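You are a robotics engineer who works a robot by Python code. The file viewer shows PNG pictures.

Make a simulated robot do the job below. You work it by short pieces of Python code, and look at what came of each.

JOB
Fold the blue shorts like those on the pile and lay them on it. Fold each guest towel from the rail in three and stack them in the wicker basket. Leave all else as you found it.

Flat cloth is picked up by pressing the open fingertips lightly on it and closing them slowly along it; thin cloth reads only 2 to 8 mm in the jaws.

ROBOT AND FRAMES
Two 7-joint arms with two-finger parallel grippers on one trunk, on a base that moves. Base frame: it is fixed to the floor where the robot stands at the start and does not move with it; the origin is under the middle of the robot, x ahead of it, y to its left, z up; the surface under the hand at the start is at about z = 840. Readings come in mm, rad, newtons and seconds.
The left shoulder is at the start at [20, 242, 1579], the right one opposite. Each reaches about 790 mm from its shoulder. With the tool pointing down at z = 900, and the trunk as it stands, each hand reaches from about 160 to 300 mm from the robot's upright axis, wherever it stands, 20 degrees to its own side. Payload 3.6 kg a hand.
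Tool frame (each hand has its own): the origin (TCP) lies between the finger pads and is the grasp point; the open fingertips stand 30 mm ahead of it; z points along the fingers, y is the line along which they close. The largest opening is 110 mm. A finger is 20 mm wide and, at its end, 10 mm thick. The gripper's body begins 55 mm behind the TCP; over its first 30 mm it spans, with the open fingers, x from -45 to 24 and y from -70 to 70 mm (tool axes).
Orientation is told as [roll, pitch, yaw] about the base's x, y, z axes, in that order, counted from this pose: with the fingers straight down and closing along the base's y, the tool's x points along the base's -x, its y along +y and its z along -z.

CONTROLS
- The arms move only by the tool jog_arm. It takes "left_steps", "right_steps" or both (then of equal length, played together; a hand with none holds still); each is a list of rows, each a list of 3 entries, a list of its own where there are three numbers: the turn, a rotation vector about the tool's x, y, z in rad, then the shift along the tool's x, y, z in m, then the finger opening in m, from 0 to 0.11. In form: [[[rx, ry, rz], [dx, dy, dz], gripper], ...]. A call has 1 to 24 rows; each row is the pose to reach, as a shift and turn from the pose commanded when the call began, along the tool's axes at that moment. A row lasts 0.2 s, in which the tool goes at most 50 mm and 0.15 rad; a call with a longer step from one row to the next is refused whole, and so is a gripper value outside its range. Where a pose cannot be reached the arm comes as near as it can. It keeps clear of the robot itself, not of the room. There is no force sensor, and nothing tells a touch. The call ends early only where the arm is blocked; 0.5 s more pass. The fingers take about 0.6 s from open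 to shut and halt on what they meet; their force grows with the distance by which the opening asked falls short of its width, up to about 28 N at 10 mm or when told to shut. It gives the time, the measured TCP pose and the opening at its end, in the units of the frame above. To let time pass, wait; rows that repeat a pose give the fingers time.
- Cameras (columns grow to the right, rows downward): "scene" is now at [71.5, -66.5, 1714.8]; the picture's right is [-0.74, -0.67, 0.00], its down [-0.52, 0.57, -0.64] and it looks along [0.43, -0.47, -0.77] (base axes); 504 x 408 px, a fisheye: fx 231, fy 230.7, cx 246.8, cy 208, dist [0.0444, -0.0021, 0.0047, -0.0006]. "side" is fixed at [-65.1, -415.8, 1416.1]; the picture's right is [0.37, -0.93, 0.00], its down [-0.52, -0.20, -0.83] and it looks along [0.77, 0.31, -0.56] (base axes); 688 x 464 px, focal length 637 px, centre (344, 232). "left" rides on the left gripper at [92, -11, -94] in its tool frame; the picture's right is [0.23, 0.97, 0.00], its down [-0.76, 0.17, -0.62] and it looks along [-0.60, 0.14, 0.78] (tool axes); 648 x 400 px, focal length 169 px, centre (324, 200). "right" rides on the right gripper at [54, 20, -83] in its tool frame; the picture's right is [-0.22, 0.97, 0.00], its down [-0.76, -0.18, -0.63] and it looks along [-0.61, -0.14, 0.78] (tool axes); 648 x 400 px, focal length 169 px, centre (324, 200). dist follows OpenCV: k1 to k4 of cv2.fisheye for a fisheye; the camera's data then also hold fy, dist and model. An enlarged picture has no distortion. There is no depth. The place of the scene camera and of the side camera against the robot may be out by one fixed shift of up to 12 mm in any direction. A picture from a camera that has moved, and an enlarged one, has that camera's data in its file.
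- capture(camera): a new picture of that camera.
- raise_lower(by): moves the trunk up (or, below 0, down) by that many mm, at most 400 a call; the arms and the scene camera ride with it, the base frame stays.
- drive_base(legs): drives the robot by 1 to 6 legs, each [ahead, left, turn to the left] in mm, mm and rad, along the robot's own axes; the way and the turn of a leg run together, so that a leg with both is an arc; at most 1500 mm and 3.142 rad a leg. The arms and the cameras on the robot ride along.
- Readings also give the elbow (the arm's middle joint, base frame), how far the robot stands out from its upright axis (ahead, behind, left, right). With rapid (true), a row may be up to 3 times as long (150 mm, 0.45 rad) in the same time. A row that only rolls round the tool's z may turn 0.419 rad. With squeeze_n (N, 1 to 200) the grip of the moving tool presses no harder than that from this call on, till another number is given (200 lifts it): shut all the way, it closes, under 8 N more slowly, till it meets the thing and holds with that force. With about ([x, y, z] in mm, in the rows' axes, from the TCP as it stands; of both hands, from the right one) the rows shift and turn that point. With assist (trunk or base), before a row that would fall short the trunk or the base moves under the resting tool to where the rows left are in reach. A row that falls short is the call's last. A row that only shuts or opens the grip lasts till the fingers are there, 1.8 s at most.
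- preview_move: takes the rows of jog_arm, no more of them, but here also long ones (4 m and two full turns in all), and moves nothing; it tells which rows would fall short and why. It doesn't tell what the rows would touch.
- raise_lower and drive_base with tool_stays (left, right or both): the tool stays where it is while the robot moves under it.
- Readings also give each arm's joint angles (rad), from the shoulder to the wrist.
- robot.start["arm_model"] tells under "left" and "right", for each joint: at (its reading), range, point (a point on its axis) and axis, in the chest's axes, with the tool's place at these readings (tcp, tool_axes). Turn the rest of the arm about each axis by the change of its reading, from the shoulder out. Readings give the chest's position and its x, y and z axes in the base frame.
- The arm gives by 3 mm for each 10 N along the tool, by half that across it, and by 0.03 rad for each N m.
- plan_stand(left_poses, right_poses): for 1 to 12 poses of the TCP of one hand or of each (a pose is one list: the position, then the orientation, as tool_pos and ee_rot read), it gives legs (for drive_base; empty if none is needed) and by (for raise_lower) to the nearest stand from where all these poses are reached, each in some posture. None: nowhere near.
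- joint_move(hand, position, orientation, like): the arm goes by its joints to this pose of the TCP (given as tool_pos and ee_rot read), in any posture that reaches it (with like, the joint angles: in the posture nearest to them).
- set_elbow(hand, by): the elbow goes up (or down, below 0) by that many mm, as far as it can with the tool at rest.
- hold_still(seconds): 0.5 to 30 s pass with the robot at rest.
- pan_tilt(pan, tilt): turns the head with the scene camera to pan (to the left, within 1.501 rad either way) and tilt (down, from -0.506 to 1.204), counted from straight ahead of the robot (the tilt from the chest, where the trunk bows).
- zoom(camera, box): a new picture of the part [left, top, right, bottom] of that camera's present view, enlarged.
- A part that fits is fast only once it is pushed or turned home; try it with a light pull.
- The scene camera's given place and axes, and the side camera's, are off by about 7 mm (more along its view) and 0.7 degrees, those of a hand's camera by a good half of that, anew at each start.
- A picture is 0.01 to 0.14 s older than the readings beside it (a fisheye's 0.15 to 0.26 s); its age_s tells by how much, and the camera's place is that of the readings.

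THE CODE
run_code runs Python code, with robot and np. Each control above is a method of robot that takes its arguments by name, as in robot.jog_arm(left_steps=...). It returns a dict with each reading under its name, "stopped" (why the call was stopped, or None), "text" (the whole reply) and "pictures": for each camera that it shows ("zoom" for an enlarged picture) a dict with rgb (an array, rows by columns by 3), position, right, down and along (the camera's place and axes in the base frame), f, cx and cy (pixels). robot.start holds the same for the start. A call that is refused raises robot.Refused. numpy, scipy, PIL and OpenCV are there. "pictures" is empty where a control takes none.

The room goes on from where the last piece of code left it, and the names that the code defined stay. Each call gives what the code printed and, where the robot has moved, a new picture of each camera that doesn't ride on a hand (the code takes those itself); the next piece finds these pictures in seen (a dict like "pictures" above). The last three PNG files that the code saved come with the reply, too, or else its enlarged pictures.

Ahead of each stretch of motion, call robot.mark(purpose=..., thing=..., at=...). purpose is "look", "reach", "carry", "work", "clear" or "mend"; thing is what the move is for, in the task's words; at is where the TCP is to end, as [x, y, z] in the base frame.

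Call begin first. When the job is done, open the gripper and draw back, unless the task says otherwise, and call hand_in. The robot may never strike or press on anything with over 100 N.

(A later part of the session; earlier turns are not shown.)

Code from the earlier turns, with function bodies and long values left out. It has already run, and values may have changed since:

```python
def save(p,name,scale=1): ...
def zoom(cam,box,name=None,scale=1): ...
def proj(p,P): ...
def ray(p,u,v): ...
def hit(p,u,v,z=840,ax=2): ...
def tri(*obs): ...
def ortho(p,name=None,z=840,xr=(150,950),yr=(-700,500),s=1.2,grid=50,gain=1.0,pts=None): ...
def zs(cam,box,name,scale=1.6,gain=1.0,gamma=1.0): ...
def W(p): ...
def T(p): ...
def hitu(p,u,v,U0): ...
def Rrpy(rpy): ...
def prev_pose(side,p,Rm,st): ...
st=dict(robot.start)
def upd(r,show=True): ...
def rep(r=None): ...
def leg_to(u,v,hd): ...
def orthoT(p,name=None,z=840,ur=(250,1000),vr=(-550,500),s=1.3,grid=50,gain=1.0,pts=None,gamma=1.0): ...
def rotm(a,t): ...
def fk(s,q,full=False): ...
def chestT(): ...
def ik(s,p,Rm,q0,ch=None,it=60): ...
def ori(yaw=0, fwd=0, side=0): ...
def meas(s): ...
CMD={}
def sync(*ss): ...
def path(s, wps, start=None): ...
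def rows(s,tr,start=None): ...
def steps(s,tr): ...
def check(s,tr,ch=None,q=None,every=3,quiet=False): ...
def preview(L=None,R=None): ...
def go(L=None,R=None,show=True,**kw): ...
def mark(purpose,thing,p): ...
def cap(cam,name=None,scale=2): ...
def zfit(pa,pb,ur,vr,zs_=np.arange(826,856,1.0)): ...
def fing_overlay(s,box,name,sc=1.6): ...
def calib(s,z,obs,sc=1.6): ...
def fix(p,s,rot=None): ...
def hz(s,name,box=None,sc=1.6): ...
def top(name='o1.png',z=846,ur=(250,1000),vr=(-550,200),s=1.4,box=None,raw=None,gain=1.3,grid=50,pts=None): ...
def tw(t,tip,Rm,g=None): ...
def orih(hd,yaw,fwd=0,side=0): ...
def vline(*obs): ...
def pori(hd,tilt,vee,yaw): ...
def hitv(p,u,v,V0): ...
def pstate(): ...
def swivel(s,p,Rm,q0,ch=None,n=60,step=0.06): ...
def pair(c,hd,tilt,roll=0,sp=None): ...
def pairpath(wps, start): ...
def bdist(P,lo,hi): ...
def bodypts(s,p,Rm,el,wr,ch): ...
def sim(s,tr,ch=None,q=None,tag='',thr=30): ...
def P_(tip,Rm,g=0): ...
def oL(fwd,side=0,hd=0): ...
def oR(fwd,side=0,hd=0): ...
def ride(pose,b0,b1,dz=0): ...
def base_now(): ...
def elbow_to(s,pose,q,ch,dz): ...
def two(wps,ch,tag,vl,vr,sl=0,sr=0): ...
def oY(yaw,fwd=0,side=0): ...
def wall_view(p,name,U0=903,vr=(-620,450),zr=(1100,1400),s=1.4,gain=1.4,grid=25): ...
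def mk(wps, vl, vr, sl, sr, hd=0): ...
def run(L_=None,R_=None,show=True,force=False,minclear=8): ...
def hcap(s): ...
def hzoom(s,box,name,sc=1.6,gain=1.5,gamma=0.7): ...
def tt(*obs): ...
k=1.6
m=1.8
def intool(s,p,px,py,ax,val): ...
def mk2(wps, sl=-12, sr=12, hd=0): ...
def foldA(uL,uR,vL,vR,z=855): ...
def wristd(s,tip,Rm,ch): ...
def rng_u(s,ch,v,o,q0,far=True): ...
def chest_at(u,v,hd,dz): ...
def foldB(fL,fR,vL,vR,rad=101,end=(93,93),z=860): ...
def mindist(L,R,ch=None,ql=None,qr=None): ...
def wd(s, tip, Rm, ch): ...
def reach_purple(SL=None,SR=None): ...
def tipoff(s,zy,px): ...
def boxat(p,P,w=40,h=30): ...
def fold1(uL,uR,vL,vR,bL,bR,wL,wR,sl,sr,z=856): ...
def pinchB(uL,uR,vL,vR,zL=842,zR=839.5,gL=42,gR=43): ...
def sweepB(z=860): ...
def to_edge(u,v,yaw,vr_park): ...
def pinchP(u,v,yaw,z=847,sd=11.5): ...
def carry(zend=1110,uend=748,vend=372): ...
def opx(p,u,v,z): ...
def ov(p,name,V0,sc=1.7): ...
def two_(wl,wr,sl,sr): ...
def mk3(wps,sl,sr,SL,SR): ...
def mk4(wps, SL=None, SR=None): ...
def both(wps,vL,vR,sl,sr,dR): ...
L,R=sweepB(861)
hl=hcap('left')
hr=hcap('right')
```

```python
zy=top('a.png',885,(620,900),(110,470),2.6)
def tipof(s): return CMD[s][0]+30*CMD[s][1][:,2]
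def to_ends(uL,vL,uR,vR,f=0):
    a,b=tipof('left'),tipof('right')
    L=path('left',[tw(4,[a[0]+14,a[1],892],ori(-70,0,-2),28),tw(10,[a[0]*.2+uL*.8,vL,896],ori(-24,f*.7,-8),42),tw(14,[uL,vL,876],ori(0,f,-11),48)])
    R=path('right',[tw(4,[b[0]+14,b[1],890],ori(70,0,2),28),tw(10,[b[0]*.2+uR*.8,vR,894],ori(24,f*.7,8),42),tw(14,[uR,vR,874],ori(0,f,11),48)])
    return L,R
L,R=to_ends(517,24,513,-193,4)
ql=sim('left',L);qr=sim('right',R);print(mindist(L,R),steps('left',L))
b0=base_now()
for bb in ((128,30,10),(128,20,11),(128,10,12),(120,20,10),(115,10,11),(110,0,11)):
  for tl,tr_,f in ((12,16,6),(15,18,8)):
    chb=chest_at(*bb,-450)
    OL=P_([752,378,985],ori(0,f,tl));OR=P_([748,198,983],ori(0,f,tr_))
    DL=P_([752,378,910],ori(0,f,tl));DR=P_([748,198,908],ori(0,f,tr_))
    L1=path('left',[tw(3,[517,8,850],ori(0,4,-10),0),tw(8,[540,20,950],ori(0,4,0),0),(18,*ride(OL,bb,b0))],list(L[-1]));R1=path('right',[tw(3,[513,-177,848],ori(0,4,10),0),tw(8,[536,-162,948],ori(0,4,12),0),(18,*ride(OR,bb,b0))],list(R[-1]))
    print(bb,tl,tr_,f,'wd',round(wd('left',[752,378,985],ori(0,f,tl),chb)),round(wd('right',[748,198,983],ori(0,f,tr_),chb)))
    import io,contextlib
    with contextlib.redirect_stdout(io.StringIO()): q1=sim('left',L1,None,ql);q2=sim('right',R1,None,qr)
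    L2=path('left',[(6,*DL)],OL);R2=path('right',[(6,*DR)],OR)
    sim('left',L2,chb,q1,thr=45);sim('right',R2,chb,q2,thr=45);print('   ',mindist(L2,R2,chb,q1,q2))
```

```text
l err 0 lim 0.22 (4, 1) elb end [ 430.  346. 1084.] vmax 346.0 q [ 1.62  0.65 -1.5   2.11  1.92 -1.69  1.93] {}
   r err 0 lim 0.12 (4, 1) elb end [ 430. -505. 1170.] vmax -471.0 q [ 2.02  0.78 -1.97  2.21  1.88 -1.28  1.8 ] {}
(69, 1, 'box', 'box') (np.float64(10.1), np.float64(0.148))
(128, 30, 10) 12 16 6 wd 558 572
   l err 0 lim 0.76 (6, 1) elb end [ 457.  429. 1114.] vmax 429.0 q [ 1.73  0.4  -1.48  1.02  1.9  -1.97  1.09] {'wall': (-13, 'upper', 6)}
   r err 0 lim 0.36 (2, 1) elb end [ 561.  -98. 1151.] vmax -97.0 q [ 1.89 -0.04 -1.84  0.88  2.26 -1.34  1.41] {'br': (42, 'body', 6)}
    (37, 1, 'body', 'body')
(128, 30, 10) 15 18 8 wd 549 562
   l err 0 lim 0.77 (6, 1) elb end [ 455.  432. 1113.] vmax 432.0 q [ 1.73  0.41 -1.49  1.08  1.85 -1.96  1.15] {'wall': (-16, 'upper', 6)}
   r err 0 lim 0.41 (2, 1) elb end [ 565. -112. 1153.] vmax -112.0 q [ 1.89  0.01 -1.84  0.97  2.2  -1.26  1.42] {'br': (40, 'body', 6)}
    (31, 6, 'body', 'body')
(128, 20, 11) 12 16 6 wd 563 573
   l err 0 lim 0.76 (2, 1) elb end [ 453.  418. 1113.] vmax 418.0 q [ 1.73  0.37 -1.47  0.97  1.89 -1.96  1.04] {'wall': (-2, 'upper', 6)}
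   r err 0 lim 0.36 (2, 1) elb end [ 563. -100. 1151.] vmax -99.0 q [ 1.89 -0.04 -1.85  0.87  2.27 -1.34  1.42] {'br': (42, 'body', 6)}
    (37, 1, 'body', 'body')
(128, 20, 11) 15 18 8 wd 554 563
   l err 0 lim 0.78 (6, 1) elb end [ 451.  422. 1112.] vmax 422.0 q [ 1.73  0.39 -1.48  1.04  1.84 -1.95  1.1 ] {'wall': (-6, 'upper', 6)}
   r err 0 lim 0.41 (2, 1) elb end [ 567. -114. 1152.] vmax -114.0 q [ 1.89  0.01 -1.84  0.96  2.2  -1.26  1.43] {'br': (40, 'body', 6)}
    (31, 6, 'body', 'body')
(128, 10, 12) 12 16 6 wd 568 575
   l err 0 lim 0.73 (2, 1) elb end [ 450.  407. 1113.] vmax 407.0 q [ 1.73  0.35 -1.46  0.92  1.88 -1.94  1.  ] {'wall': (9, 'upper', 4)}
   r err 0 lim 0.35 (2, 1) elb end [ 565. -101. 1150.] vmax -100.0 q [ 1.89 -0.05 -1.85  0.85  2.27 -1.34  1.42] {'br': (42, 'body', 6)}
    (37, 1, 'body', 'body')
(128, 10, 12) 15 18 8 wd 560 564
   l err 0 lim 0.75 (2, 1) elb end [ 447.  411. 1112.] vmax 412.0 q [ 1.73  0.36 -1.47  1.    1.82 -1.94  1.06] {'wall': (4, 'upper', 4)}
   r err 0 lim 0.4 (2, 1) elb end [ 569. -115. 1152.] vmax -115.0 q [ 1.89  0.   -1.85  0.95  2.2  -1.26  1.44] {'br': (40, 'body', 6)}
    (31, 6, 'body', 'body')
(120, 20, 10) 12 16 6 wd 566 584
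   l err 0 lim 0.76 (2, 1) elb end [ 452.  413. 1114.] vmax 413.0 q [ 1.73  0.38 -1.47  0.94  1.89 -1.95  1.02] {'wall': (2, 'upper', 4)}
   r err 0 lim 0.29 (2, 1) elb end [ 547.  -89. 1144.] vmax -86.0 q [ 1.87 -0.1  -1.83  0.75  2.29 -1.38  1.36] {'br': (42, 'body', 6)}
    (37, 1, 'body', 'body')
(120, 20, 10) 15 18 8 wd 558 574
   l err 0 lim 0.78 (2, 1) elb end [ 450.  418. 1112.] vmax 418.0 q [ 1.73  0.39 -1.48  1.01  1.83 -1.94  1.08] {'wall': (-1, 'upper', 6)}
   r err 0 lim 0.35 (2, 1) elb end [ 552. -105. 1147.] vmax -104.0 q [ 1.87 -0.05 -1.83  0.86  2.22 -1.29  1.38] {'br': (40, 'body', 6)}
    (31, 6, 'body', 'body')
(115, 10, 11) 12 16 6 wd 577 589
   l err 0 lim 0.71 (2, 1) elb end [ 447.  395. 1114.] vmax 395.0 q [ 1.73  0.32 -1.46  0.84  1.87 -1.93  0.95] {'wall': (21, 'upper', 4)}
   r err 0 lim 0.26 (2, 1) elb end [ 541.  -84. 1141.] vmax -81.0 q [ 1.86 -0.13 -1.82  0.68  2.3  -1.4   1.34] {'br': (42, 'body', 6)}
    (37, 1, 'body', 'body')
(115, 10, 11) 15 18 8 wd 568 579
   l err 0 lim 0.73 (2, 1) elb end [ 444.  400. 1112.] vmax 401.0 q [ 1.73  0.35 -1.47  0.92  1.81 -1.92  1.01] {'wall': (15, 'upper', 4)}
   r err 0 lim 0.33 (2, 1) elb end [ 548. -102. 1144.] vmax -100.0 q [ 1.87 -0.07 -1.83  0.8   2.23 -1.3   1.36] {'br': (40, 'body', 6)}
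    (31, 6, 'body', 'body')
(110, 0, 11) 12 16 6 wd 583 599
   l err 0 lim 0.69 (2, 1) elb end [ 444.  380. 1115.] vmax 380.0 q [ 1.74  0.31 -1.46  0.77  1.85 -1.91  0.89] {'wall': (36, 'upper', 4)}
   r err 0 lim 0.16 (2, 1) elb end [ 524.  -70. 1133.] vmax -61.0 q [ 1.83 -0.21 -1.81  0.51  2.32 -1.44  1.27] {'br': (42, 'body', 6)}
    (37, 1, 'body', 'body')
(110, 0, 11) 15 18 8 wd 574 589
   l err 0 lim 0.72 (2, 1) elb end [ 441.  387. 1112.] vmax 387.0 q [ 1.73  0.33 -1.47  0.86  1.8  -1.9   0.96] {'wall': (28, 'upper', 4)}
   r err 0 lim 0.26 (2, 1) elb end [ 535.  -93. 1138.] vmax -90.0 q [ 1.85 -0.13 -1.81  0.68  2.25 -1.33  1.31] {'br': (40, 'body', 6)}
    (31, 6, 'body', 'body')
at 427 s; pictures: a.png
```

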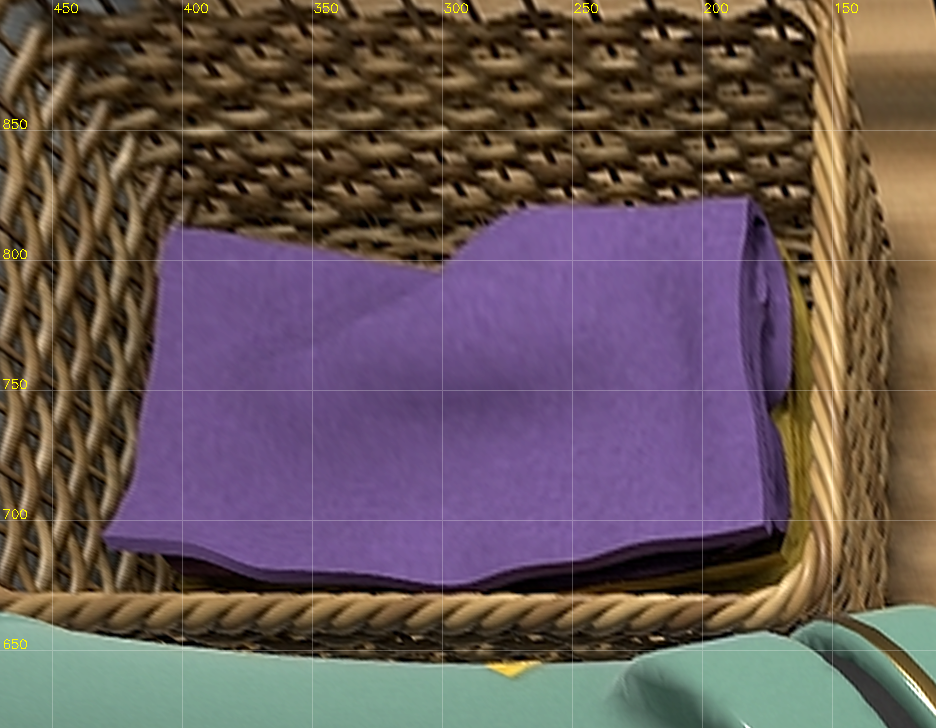

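```python
def to_ends(uL,vL,uR,vR,f=0):
    a,b=tipof('left'),tipof('right')
    L=path('left',[tw(4,[a[0]+12,a[1],891],ori(-71,0,-2),28),tw(10,[a[0]*.25+uL*.75,vL,896],ori(-29,f*.7,-8),42),tw(15,[uL,vL,874],ori(0,f,-11),48)])
    R=path('right',[tw(4,[b[0]+12,b[1],889],ori(71,0,2),28),tw(10,[b[0]*.25+uR*.75,vR,894],ori(29,f*.7,8),42),tw(15,[uR,vR,872],ori(0,f,11),48)])
    return L,R
L,R=to_ends(517,24,513,-193,0)
mark('reach','white guest towel',L[-1][0])
run(L,R)
hl=hcap('left');hr=hcap('right')
orthoT(hl,'a.png',846,(400,650),(-100,120),3,50,1.0);orthoT(hr,'b.png',846,(400,650),(-280,-60),3,50,1.0)
save(hl,'c.png',1.6)
```

```text
l err 0 lim 0.21 (4, 1) elb end [ 432.  343. 1086.] vmax 343.0 q [ 1.63  0.64 -1.51  2.05  2.   -1.69  1.89] {}
   r err 0 lim 0.12 (4, 1) elb end [ 433. -501. 1170.] vmax -471.0 q [ 2.02  0.76 -1.97  2.15  1.98 -1.28  1.73] {}
t 431.3 base [ 85.7 -72. ] 1.7 chest [ 160.7  -71.1 1128.1] pitch 11.9 out [490.0, 310.0, 470.0, 500.0]
  left [517.5  30.2 903.3] z [ 0.   -0.19 -0.98] y [-0.    0.98 -0.19] open 47.7 elbow [ 431.6  342.5 1089.9] q [ 1.64  0.64 -1.53  2.05  2.   -1.67  1.88]
  right [ 512.8 -197.3  901.4] z [ 0.    0.19 -0.98] y [0.   0.98 0.19] open 47.9 elbow [ 433.7 -498.6 1175. ] q [ 2.03  0.75 -1.99  2.15  1.98 -1.27  1.73]
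at 431 s; pictures: scene, side, a.png, b.png, c.png
```

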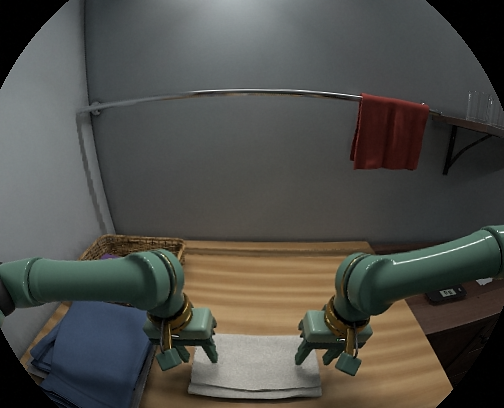

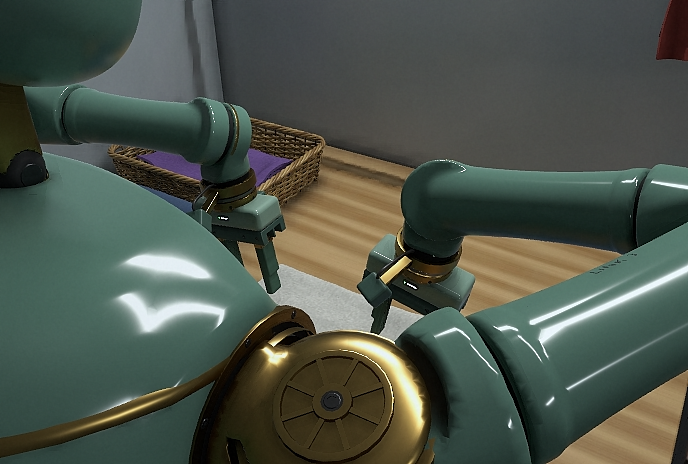

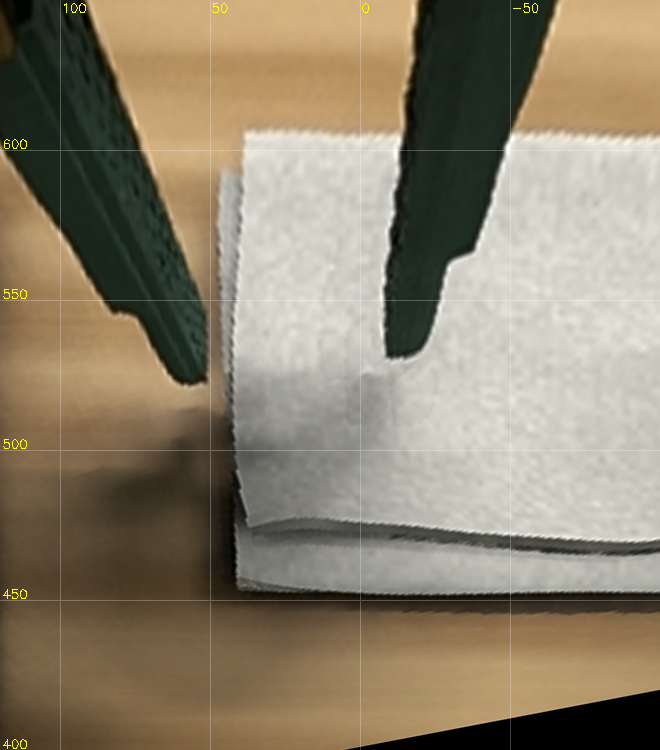

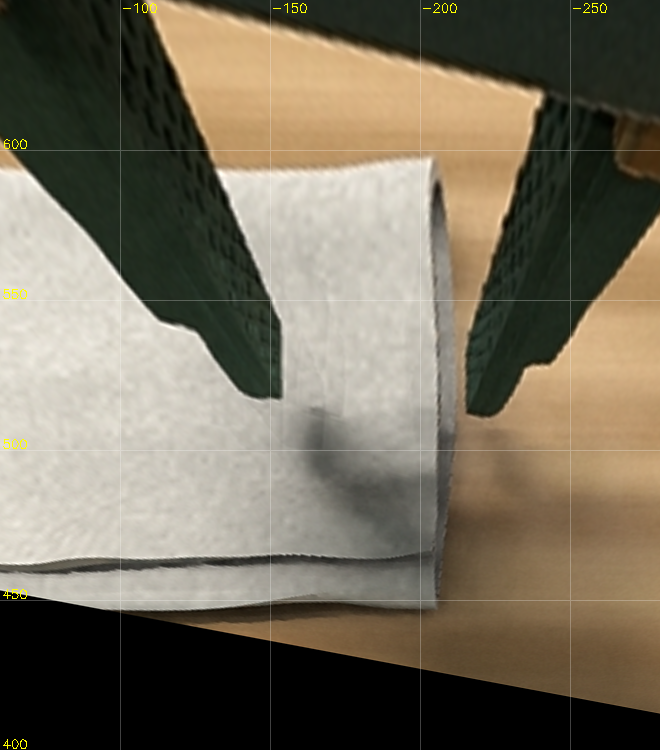

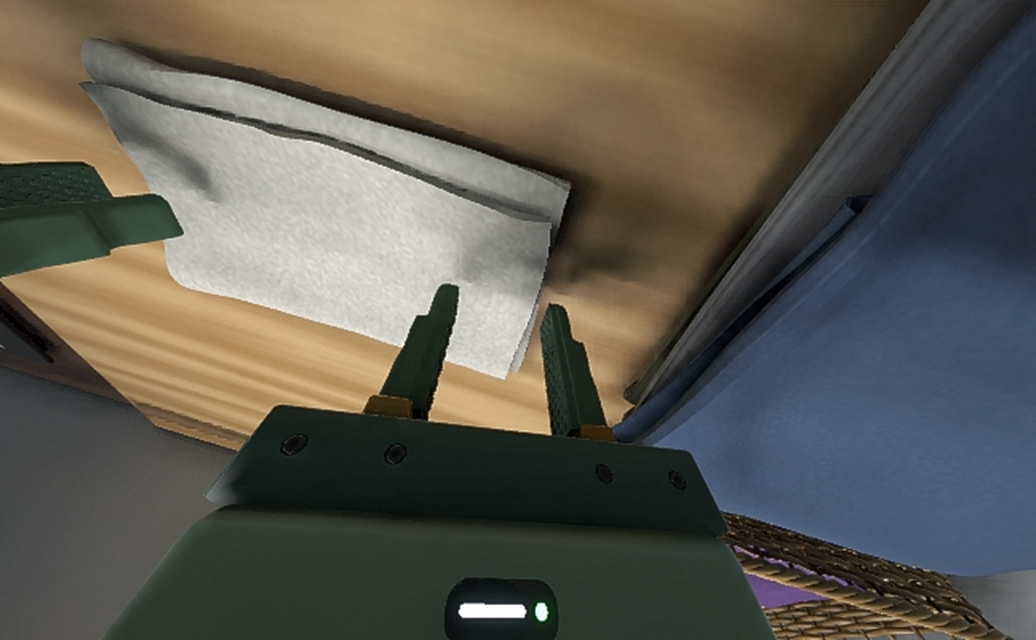

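```python
def pinch2(uL,vL,uR,vR,zL=847,zR=844.5,sd=11.5):
    L=path('left',[tw(4,[uL,vL,zL],ori(0,0,-sd),48)]);R=path('right',[tw(4,[uR,vR,zR],ori(0,0,sd),48)])
    if not run(L,R,show=False): return False
    d={s:(meas(s)[0]-CMD[s][0])[2] for s in ('left','right')};print('defl',d)
    if min(d.values())<0.3: print('no touch');return False
    out=[]
    for s,u,v,z,sg in (('left',uL,vL,zL+d['left']-2.4,-1),('right',uR,vR,zR+d['right']-2.2,1)):
        out.append(path(s,[tw(2,[u,v+6*sg,z-.5],ori(0,0,sg*sd),34),tw(5,[u,v+14*sg,z+1.2],ori(0,0,sg*(sd-1)),12),tw(7,[u,v+16*sg,z+3],ori(0,0,sg*(sd-1.5)),0)]))
    return run(*out)
mark('reach','white guest towel',[523,33,877])
print(pinch2(522,27,517,-193))
zl=hz('left','a.png');zr=hz('right','b.png');zy=top('c.png',852,(380,700),(-260,120),2.4)
```

```text
l err 0 lim 0.47 (4, 1) elb end [ 428.  345. 1071.] vmax 345.0 q [ 1.57  0.65 -1.54  2.02  1.92 -1.63  1.82] {'pile': (8, 'body', 4)}
   r err 0 lim 0.37 (4, 1) elb end [ 437. -498. 1156.] vmax -498.0 q [ 1.95  0.75 -2.    2.12  1.9  -1.22  1.7 ] {}
defl {'left': np.float64(1.0022588613752532), 'right': np.float64(0.8022588613753214)}
   l err 0 lim 0.5 (4, 1) elb end [ 440.  327. 1075.] vmax 342.0 q [ 1.6   0.58 -1.56  1.99  1.93 -1.65  1.88] {'pile': (8, 'body', 1)}
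   r err 0 lim 0.4 (4, 1) elb end [ 449. -479. 1161.] vmax -479.0 q [ 1.97  0.68 -2.01  2.1   1.91 -1.24  1.76] {}
t 434.4 base [ 85.6 -72. ] 1.7 chest [ 160.3  -71.2 1128.1] pitch 11.8 out [500.0, 310.0, 450.0, 490.0]
  left [522.5  16.9 879.1] z [-0.   -0.18 -0.98] y [-0.    0.98 -0.18] open 10.3 elbow [ 439.3  327.6 1076. ] q [ 1.6   0.59 -1.56  1.99  1.94 -1.65  1.87]
  right [ 517.  -181.2  876. ] z [-0.    0.18 -0.98] y [0.   0.98 0.18] open 8.8 elbow [ 449.6 -478.8 1161. ] q [ 1.97  0.67 -2.    2.1   1.92 -1.24  1.76]
True
at 434 s; pictures: scene, side, a.png, b.png, c.png
```

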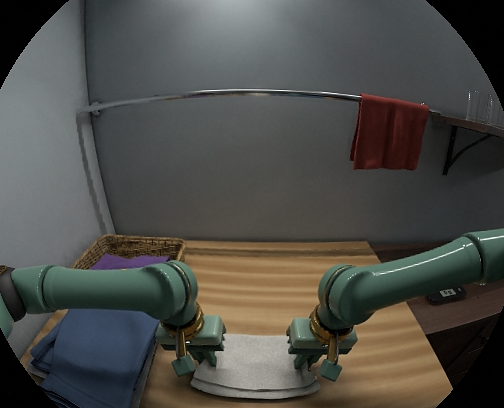

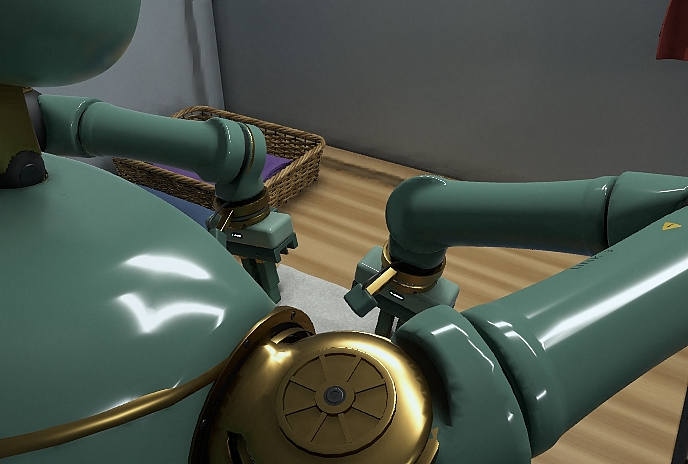

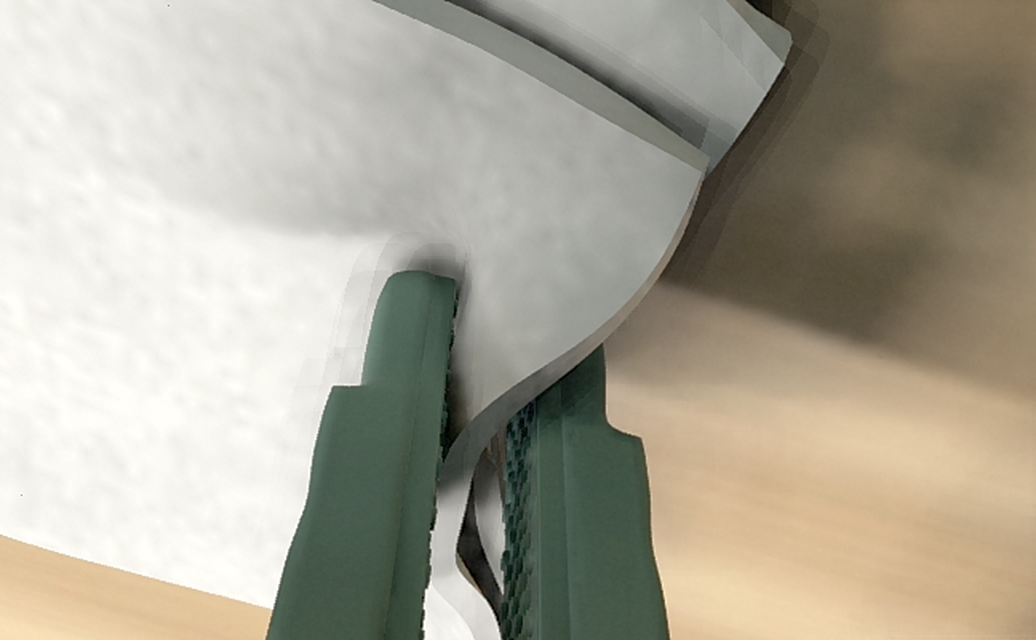

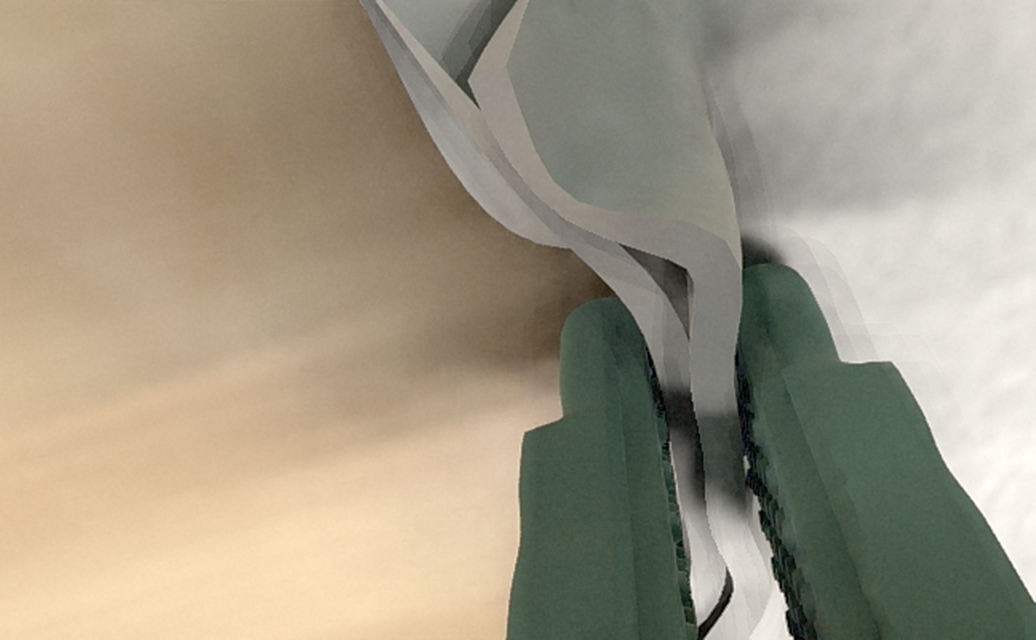

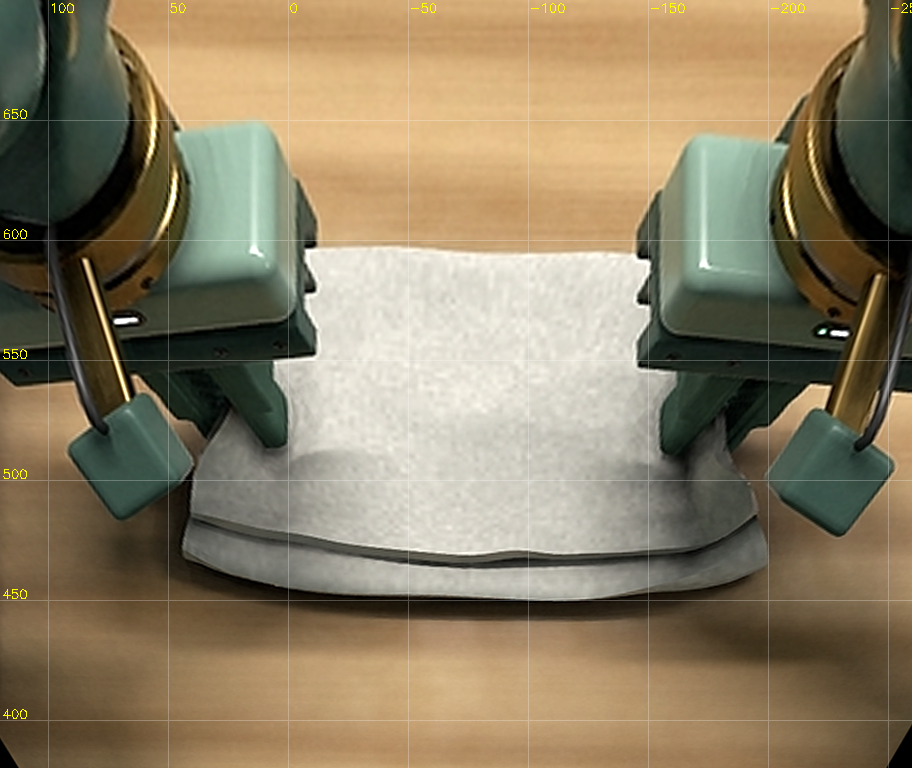

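```python
b0=base_now()
def plan_carry(bb,zc_,zd,uL=746,vL=381,uR=741,vR=195,tl=12,tr_=22,f=5):
    chb=chest_at(*bb,-450);a,b=tipof('left'),tipof('right')
    OL=P_([uL,vL,zc_],ori(0,f,tl));OR=P_([uR,vR,zc_-2.5],ori(0,f,tr_))
    DL=P_([uL,vL,zd],ori(0,f,tl));DR=P_([uR,vR,zd-2.5],ori(0,f,tr_))
    eL,eR=ride(OL,bb,b0),ride(OR,bb,b0)
    L1=path('left',[tw(6,[a[0]+16,a[1]+4,935],ori(0,1,-5),0),(20,*eL)]);R1=path('right',[tw(6,[b[0]+16,b[1]+5,932.5],ori(0,1,13),0),(20,*eR)])
    q1=sim('left',L1);q2=sim('right',R1);print('   ',mindist(L1,R1),(eL[0]+30*eL[1][:,2]).round(),(eR[0]+30*eR[1][:,2]).round())
    L2=path('left',[(6,*DL)],OL);R2=path('right',[(6,*DR)],OR)
    print('   wd',round(wd('left',[uL,vL,zc_],OL[1],chb)),round(wd('right',[uR,vR,zc_],OR[1],chb)))
    sim('left',L2,chb,q1,thr=45);sim('right',R2,chb,q2,thr=45);print('   ',mindist(L2,R2,chb,q1,q2))
    return L1,R1
for bb in ((104,-3,10.5),(98,-5,10),(100,-15,11)):
    print(bb);L,R=plan_carry(bb,985,912)
print([round(np.linalg.norm((l[0]+30*l[1][:,2])-(r[0]+30*r[1][:,2]))) for l,r in zip(L,R)])
```

```text
(104, -3, 10.5)
   l err 0 lim 0.52 (4, 1) elb end [ 476.  240. 1159.] vmax 326.0 q [ 1.88  0.28 -1.5   0.67  2.02 -2.06  0.88] {}
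   r err 0 lim 0.25 (2, 20) elb end [ 486. -228. 1167.] vmax -228.0 q [ 1.93 -0.15 -1.7   0.58  2.39 -1.5   1.3 ] {}
    (50, 20, 'body', 'body') [779. 209. 985.] [745.  26. 982.]
   wd 585 591
   l err 0 lim 0.66 (4, 1) elb end [ 441.  376. 1121.] vmax 376.0 q [ 1.76  0.32 -1.52  0.74  1.91 -1.9   0.86] {'wall': (40, 'upper', 4)}
   r err 0 lim 0.27 (2, 1) elb end [ 530. -102. 1134.] vmax -99.0 q [ 1.83 -0.12 -1.79  0.64  2.33 -1.32  1.24] {'br': (42, 'body', 6)}
    (50, 6, 'body', 'body')
(98, -5, 10)
   l err 0 lim 0.52 (4, 1) elb end [ 477.  235. 1159.] vmax 326.0 q [ 1.88  0.27 -1.49  0.61  2.01 -2.04  0.84] {}
   r err 0 lim 0.16 (2, 20) elb end [ 477. -200. 1161.] vmax -200.0 q [ 1.91 -0.24 -1.66  0.39  2.4  -1.56  1.23] {}
    (50, 20, 'body', 'body') [782. 217. 985.] [751.  33. 982.]
   wd 589 599
   l err 0 lim 0.6 (4, 1) elb end [ 439.  367. 1122.] vmax 367.0 q [ 1.76  0.3  -1.52  0.69  1.9  -1.88  0.82] {'wall': (41, 'body', 1)}
   r err 0 lim 0.18 (2, 1) elb end [ 513.  -86. 1128.] vmax -80.0 q [ 1.81 -0.2  -1.77  0.49  2.35 -1.37  1.18] {'br': (42, 'body', 6)}
    (50, 6, 'body', 'body')
(100, -15, 11)
   l err 0 lim 0.51 (4, 20) elb end [ 479.  224. 1159.] vmax 326.0 q [ 1.88  0.23 -1.49  0.54  1.99 -2.03  0.78] {}
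   r err 0 lim 0.17 (2, 20) elb end [ 478. -202. 1161.] vmax -202.0 q [ 1.91 -0.24 -1.67  0.4   2.4  -1.55  1.25] {}
    (50, 20, 'body', 'body') [787. 215. 985.] [752.  32. 982.]
   wd 593 599
   l err 0 lim 0.54 (4, 1) elb end [ 438.  355. 1122.] vmax 355.0 q [ 1.76  0.27 -1.52  0.63  1.9  -1.87  0.77] {'wall': (41, 'body', 1)}
   r err 0 lim 0.19 (2, 1) elb end [ 517.  -90. 1128.] vmax -85.0 q [ 1.81 -0.19 -1.77  0.5   2.35 -1.36  1.2 ] {'br': (42, 'body', 6)}
    (50, 6, 'body', 'body')
[188, 188, 188, 188, 187, 187, 187, 186, 186, 186, 186, 185, 185, 185, 185, 185, 186, 186, 186, 186]
at 434 s; pictures: none, as the robot has not moved
```

```python
def plan_carry(bb,zc_,zd,uL=746,vL=381,uR=741,vR=195,tl=12,tr_=22,f=5):
    b0=base_now();chb=chest_at(*bb,-450);a,b=tipof('left'),tipof('right')
    OL=P_([uL,vL,zc_],ori(0,f,tl));OR=P_([uR,vR,zc_-2.5],ori(0,f,tr_))
    DL=P_([uL,vL,zd],ori(0,f,tl));DR=P_([uR,vR,zd-2.5],ori(0,f,tr_))
    eL,eR=ride(OL,bb,b0),ride(OR,bb,b0)
    L1=path('left',[tw(7,[a[0]+28,a[1]+8,zc_-32],ori(0,1,-4),0),(21,*eL)]);R1=path('right',[tw(7,[b[0]+27,b[1]+9,zc_-34.5],ori(0,1,13),0),(21,*eR)])
    q1=sim('left',L1);q2=sim('right',R1);print('   ',mindist(L1,R1),(eL[0]+30*eL[1][:,2]).round(),(eR[0]+30*eR[1][:,2]).round())
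    L2=path('left',[(6,*DL)],OL);R2=path('right',[(6,*DR)],OR)
    print('   wd',round(wd('left',[uL,vL,zc_],OL[1],chb)),round(wd('right',[uR,vR,zc_],OR[1],chb)))
    sim('left',L2,chb,q1,thr=45);sim('right',R2,chb,q2,thr=45);print('   ',mindist(L2,R2,chb,q1,q2))
    return L1,R1
bb=(110,-1,10.5)
L,R=plan_carry(bb,1000,912)
mark('carry','white guest towel',L[-1][0])
run(L,R)
zy=zs('scene',[110,170,290,320],'a.png',1.8,1.5,0.8);zsd=zs('side',[170,40,430,215],'b.png',1.6,1.3,0.9)
```

```text
l err 0 lim 0.49 (5, 11) elb end [ 473.  247. 1167.] vmax 326.0 q [ 1.91  0.31 -1.51  0.72  2.07 -2.1   0.93] {}
   r err 0 lim 0.28 (2, 21) elb end [ 486. -237. 1178.] vmax -237.0 q [ 1.97 -0.12 -1.71  0.65  2.42 -1.5   1.34] {}
    (50, 21, 'body', 'body') [ 772.  208. 1000.] [739.  25. 998.]
   wd 581 587
   l err 0 lim 0.72 (4, 1) elb end [ 442.  387. 1122.] vmax 387.0 q [ 1.77  0.35 -1.53  0.81  1.92 -1.9   0.9 ] {'wall': (28, 'upper', 5)}
   r err 0 lim 0.3 (2, 1) elb end [ 539. -109. 1140.] vmax -106.0 q [ 1.85 -0.09 -1.83  0.73  2.34 -1.28  1.27] {'br': (42, 'body', 6)}
    (50, 6, 'body', 'body')
   l err 0 lim 0.49 (5, 11) elb end [ 473.  247. 1167.] vmax 326.0 q [ 1.91  0.31 -1.51  0.72  2.07 -2.1   0.93] {}
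   r err 0 lim 0.28 (2, 21) elb end [ 486. -237. 1178.] vmax -237.0 q [ 1.97 -0.12 -1.71  0.65  2.42 -1.5   1.34] {}
t 439.2 base [ 85.6 -72. ] 1.7 chest [ 161.2  -71.1 1127. ] pitch 11.9 out [730.0, 310.0, 380.0, 300.0]
  left [ 769.   204.2 1028.7] z [ 0.12  0.19 -0.97] y [0.13 0.97 0.21] open 10.2 elbow [ 473.4  250.1 1161.1] q [ 1.89  0.32 -1.44  0.74  2.03 -2.14  0.95]
  right [ 735.3   16.7 1024.7] z [ 0.14  0.35 -0.93] y [0.11 0.92 0.37] open 8.5 elbow [ 485.8 -233.5 1176.1] q [ 1.96 -0.13 -1.7   0.63  2.4  -1.52  1.35]
at 439 s; pictures: scene, side, a.png, b.png
```

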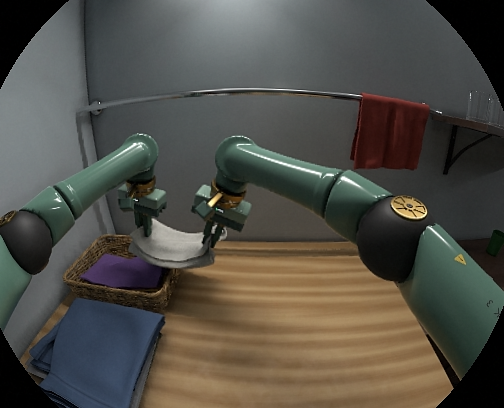

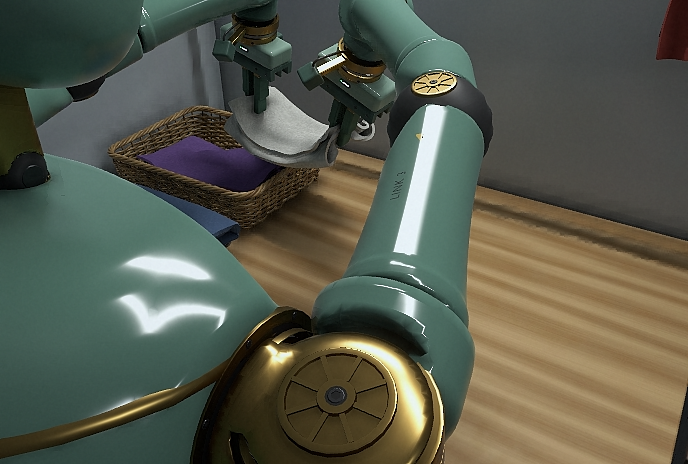

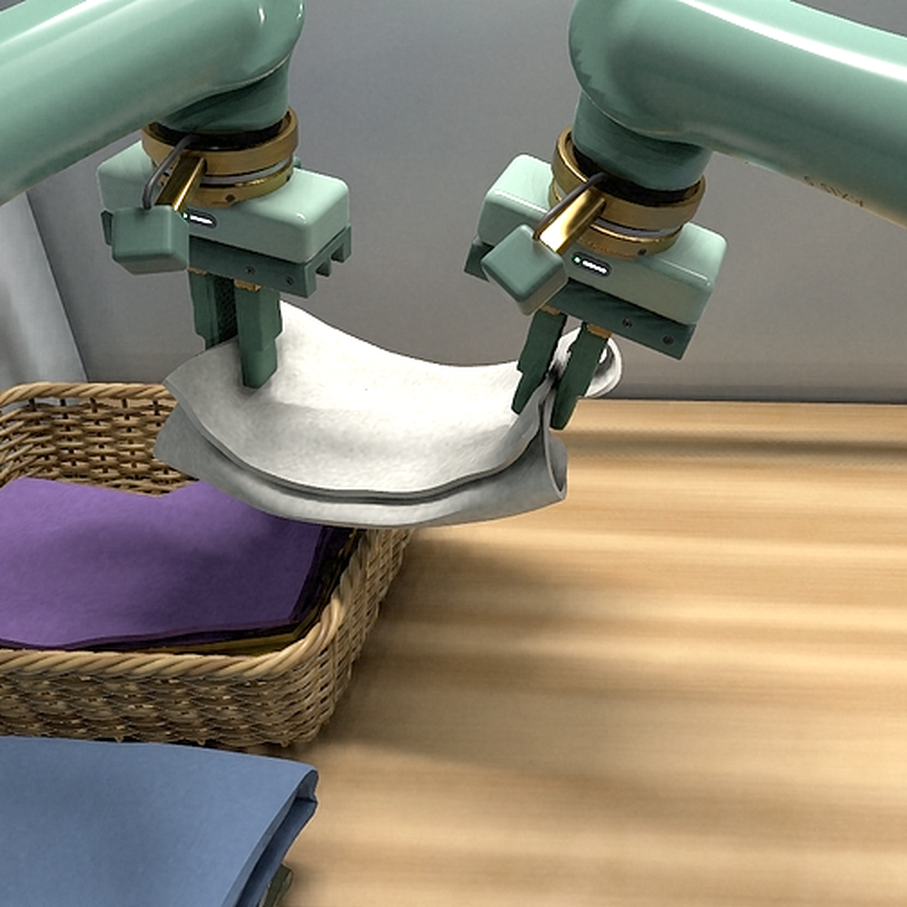

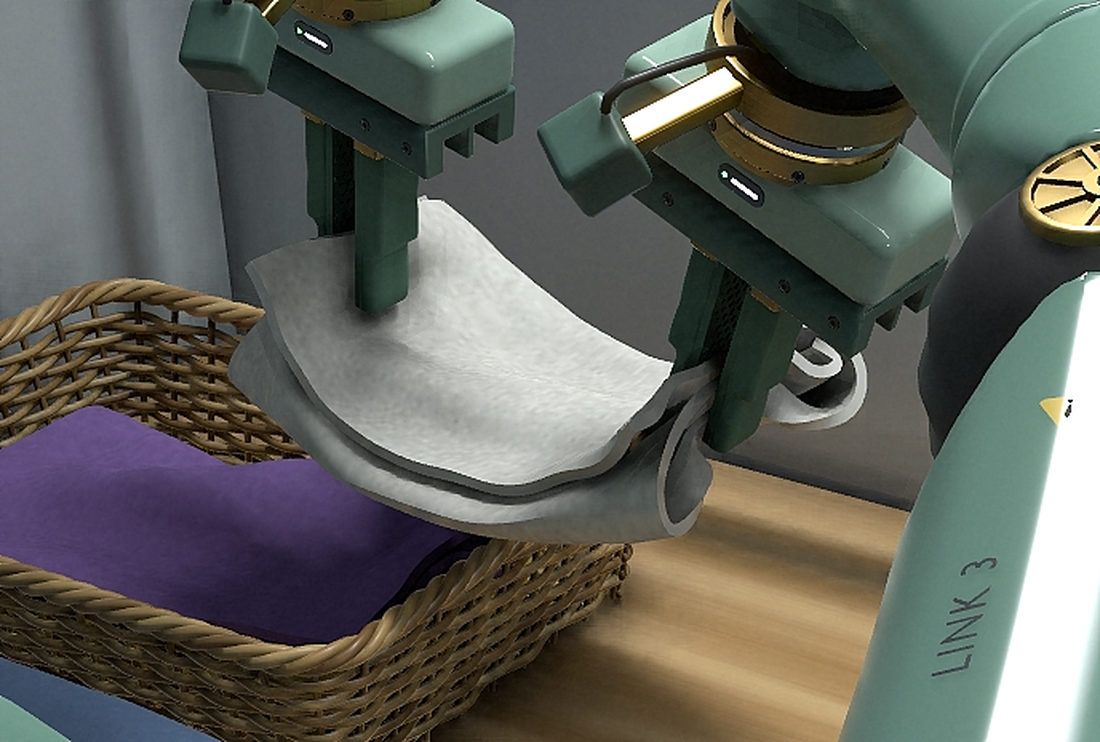

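```python
mark('carry','white guest towel',[743,375,1029])
r=upd(robot.drive_base(legs=[leg_to(*bb)]));sync()
for s in ('left','right'): CMD[s][2]=0
print(tipof('left').round(),tipof('right').round())
zy=zs('scene',[110,170,290,320],'a.png',1.8,1.5,0.8)
hl=hcap('left');hr=hcap('right');save(hl,'b.png',1.6);save(hr,'c.png',1.6)
```

```text
t 440.8 base [113.5  -8.1] 10.5 chest [ 184.6    9.2 1126.6] pitch 12.0 out [730.0, 300.0, 380.0, 300.0]
  left [ 743.5  373.3 1028.1] z [ 0.08  0.2  -0.98] y [-0.02  0.98  0.2 ] open 10.2 elbow [ 443.9  372.8 1161. ] q [ 1.89  0.32 -1.44  0.74  2.03 -2.14  0.95]
  right [ 738.4  182.2 1024.9] z [ 0.08  0.37 -0.93] y [-0.03  0.93  0.37] open 8.5 elbow [ 530.2 -104.4 1176.8] q [ 1.97 -0.13 -1.7   0.64  2.4  -1.52  1.35]
[746. 379. 999.] [741. 193. 997.]
at 441 s; pictures: scene, side, a.png, b.png, c.png
```

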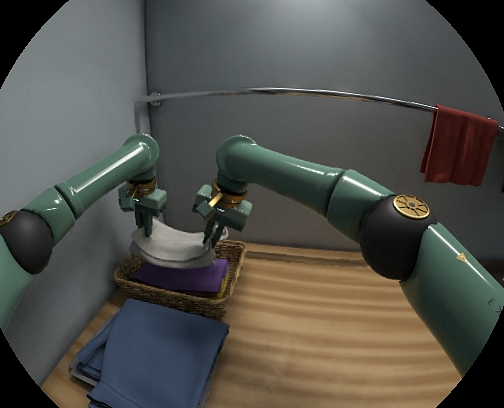

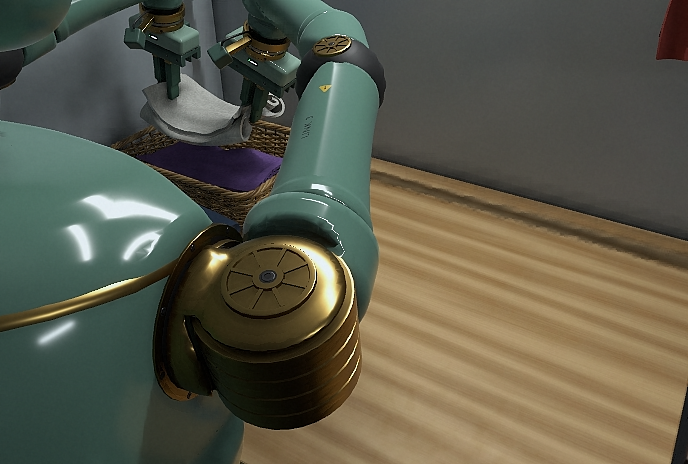

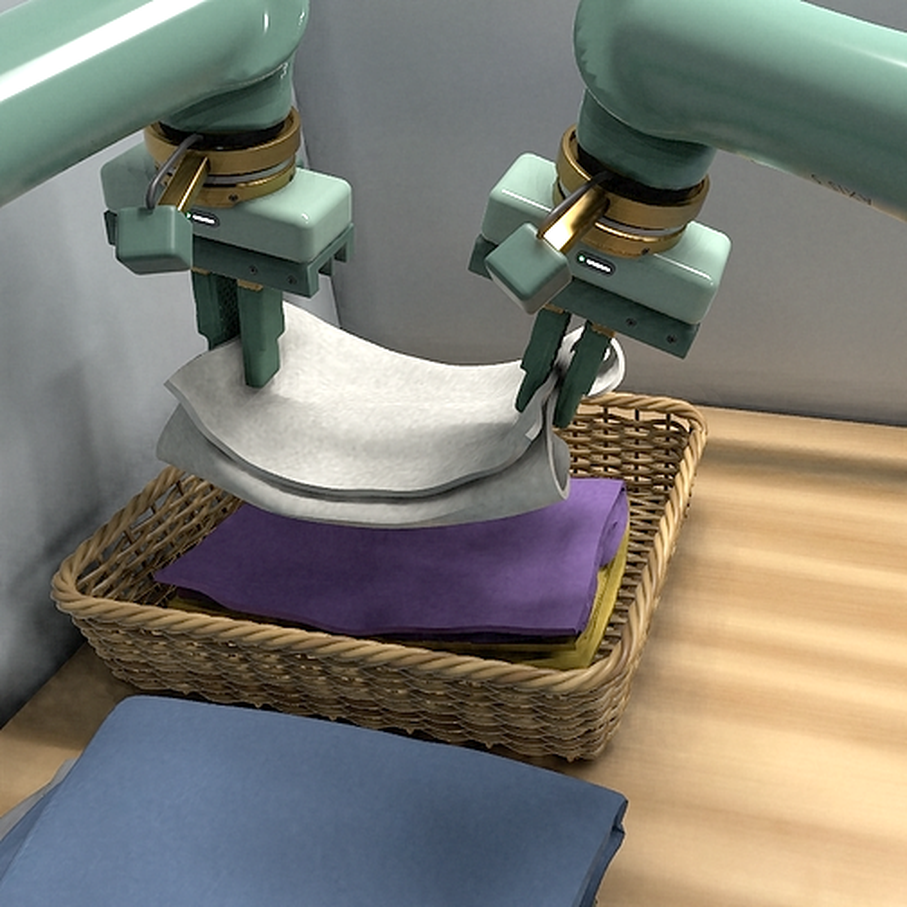

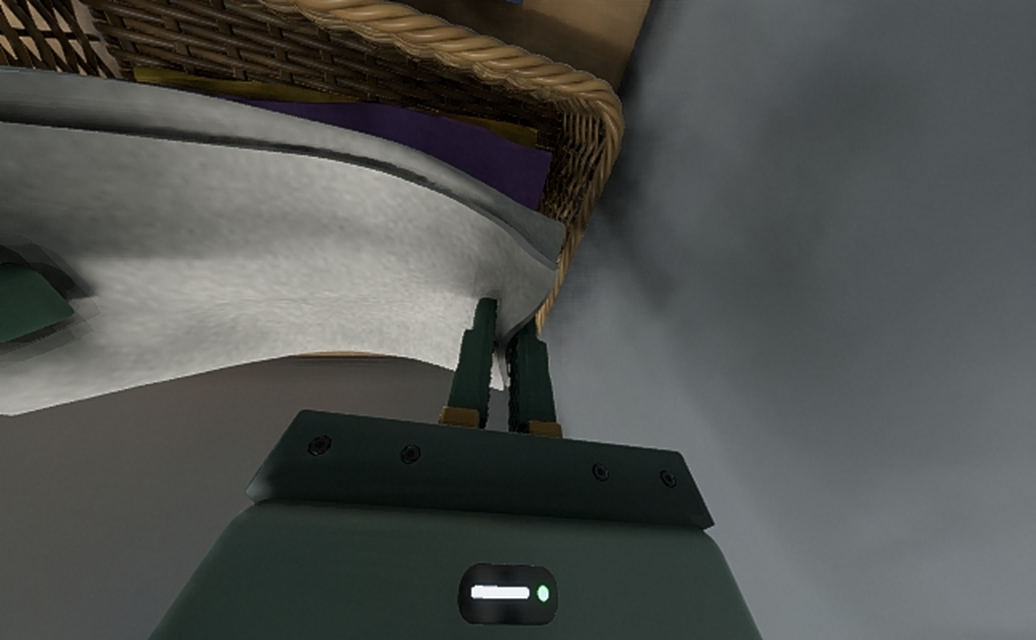

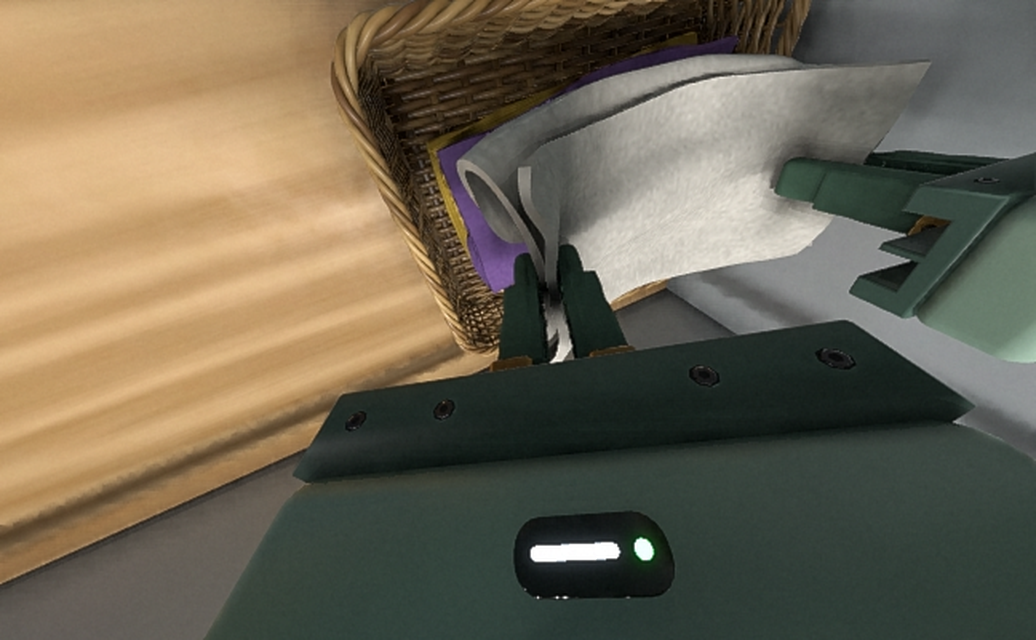

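```python
print('P NL',tt((hl,551/k,153/k),(hr,738/k,38/k)),tt((hl,551/k,153/k),(zy,154/m,574/m)))
print('Y NL',tt((hl,537/k,130/k),(hr,695/k,33/k)))
print('P NR',tt((hr,440/k,152/k),(zy,585/m,634/m)),T(hit(hr,440/k,152/k,880)))
print('P FR',tt((hr,492/k,291/k),(zy,622/m,480/m)),T(hit(hr,492/k,291/k,890)))
print('Y NR',T(hit(hr,427/k,146/k,862)))
print('W near',tt((hl,562/k,222/k),(zy,157/m,456/m)),tt((hr,462/k,160/k),(zy,566/m,497/m)))
print('W sag',tt((hr,610/k,72/k),(zy,385/m,527/m)), [hitu(zy,385/m,527/m,U0) for U0 in (675,685)])
```

```text
P NL (array([682.3, 415.1, 894.8]), [0.0, 0.0]) (array([680.5, 413.8, 900.9]), [1.2, 1.2])
Y NL (array([675.2, 411.3, 857.5]), [0.9, 0.9])
P NR (array([697.2, 171.6, 884.2]), [1.0, 1.0]) [697.6 173.1 880. ]
P FR (array([806.1, 176. , 903. ]), [2.1, 2.1]) [816.4 175.9 890. ]
Y NR [694.3 167.5 862. ]
W near (array([699.3, 407.8, 969.1]), [1.2, 1.2]) (array([685.8, 169.4, 987.4]), [1.5, 1.5])
W sag (array([675.9, 260.6, 958.9]), [5.1, 5.1]) [array([675. , 263.9, 962.9]), array([685. , 270.5, 953.3])]
at 441 s; pictures: none, as the robot has not moved
```

```python
L=path('left',[tw(4,[750,383,950],ori(0,4,9),0),tw(9,[750,385,913],ori(0,3,5),0)])
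R=path('right',[tw(4,[746,198,947],ori(0,4,21),0),tw(9,[746,197.5,907],ori(0,4,20),0)])
q=np.array(st['left_joint angles']);els=[]
for p,Rm,g in L:
    q,e,er,el,wr=ik('left',p,Rm,q);els.append(el[1])
print(np.round(els),mindist(L,R))
if max(els)<396:
    mark('carry','white guest towel',L[-1][0])
    run(L,R)
    zy=zs('scene',[105,195,265,335],'a.png',1.8,1.5,0.8)
    hl=hcap('left');hr=hcap('right');save(hl,'b.png',1.6);save(hr,'c.png',1.6)
```

```text
[373. 373. 373. 372. 372. 372. 371. 370. 369.] (50, 1, 'body', 'body')
   l err 0 lim 0.57 (4, 9) elb end [ 449.  369. 1117.] vmax 373.0 q [ 1.74  0.3  -1.39  0.6   1.95 -1.95  0.75] {'wall': (25, 'body', 9)}
   r err 0 lim 0.2 (2, 9) elb end [ 526.  -81. 1128.] vmax -81.0 q [ 1.82 -0.2  -1.78  0.5   2.36 -1.41  1.23] {}
t 443.9 base [113.3  -8.4] 10.5 chest [ 184.4    8.2 1126.9] pitch 12.0 out [740.0, 300.0, 380.0, 300.0]
  left [747.9 382.2 943.8] z [ 0.06  0.09 -0.99] y [-0.    1.    0.09] open 10.0 elbow [ 447.2  371.6 1117. ] q [ 1.74  0.31 -1.38  0.62  1.94 -1.95  0.76]
  right [744.1 187.5 935.2] z [ 0.07  0.35 -0.94] y [-0.02  0.94  0.34] open 8.5 elbow [ 524.2  -81.  1124. ] q [ 1.8  -0.21 -1.7   0.49  2.29 -1.43  1.24]
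at 444 s; pictures: scene, side, a.png, b.png, c.png
```

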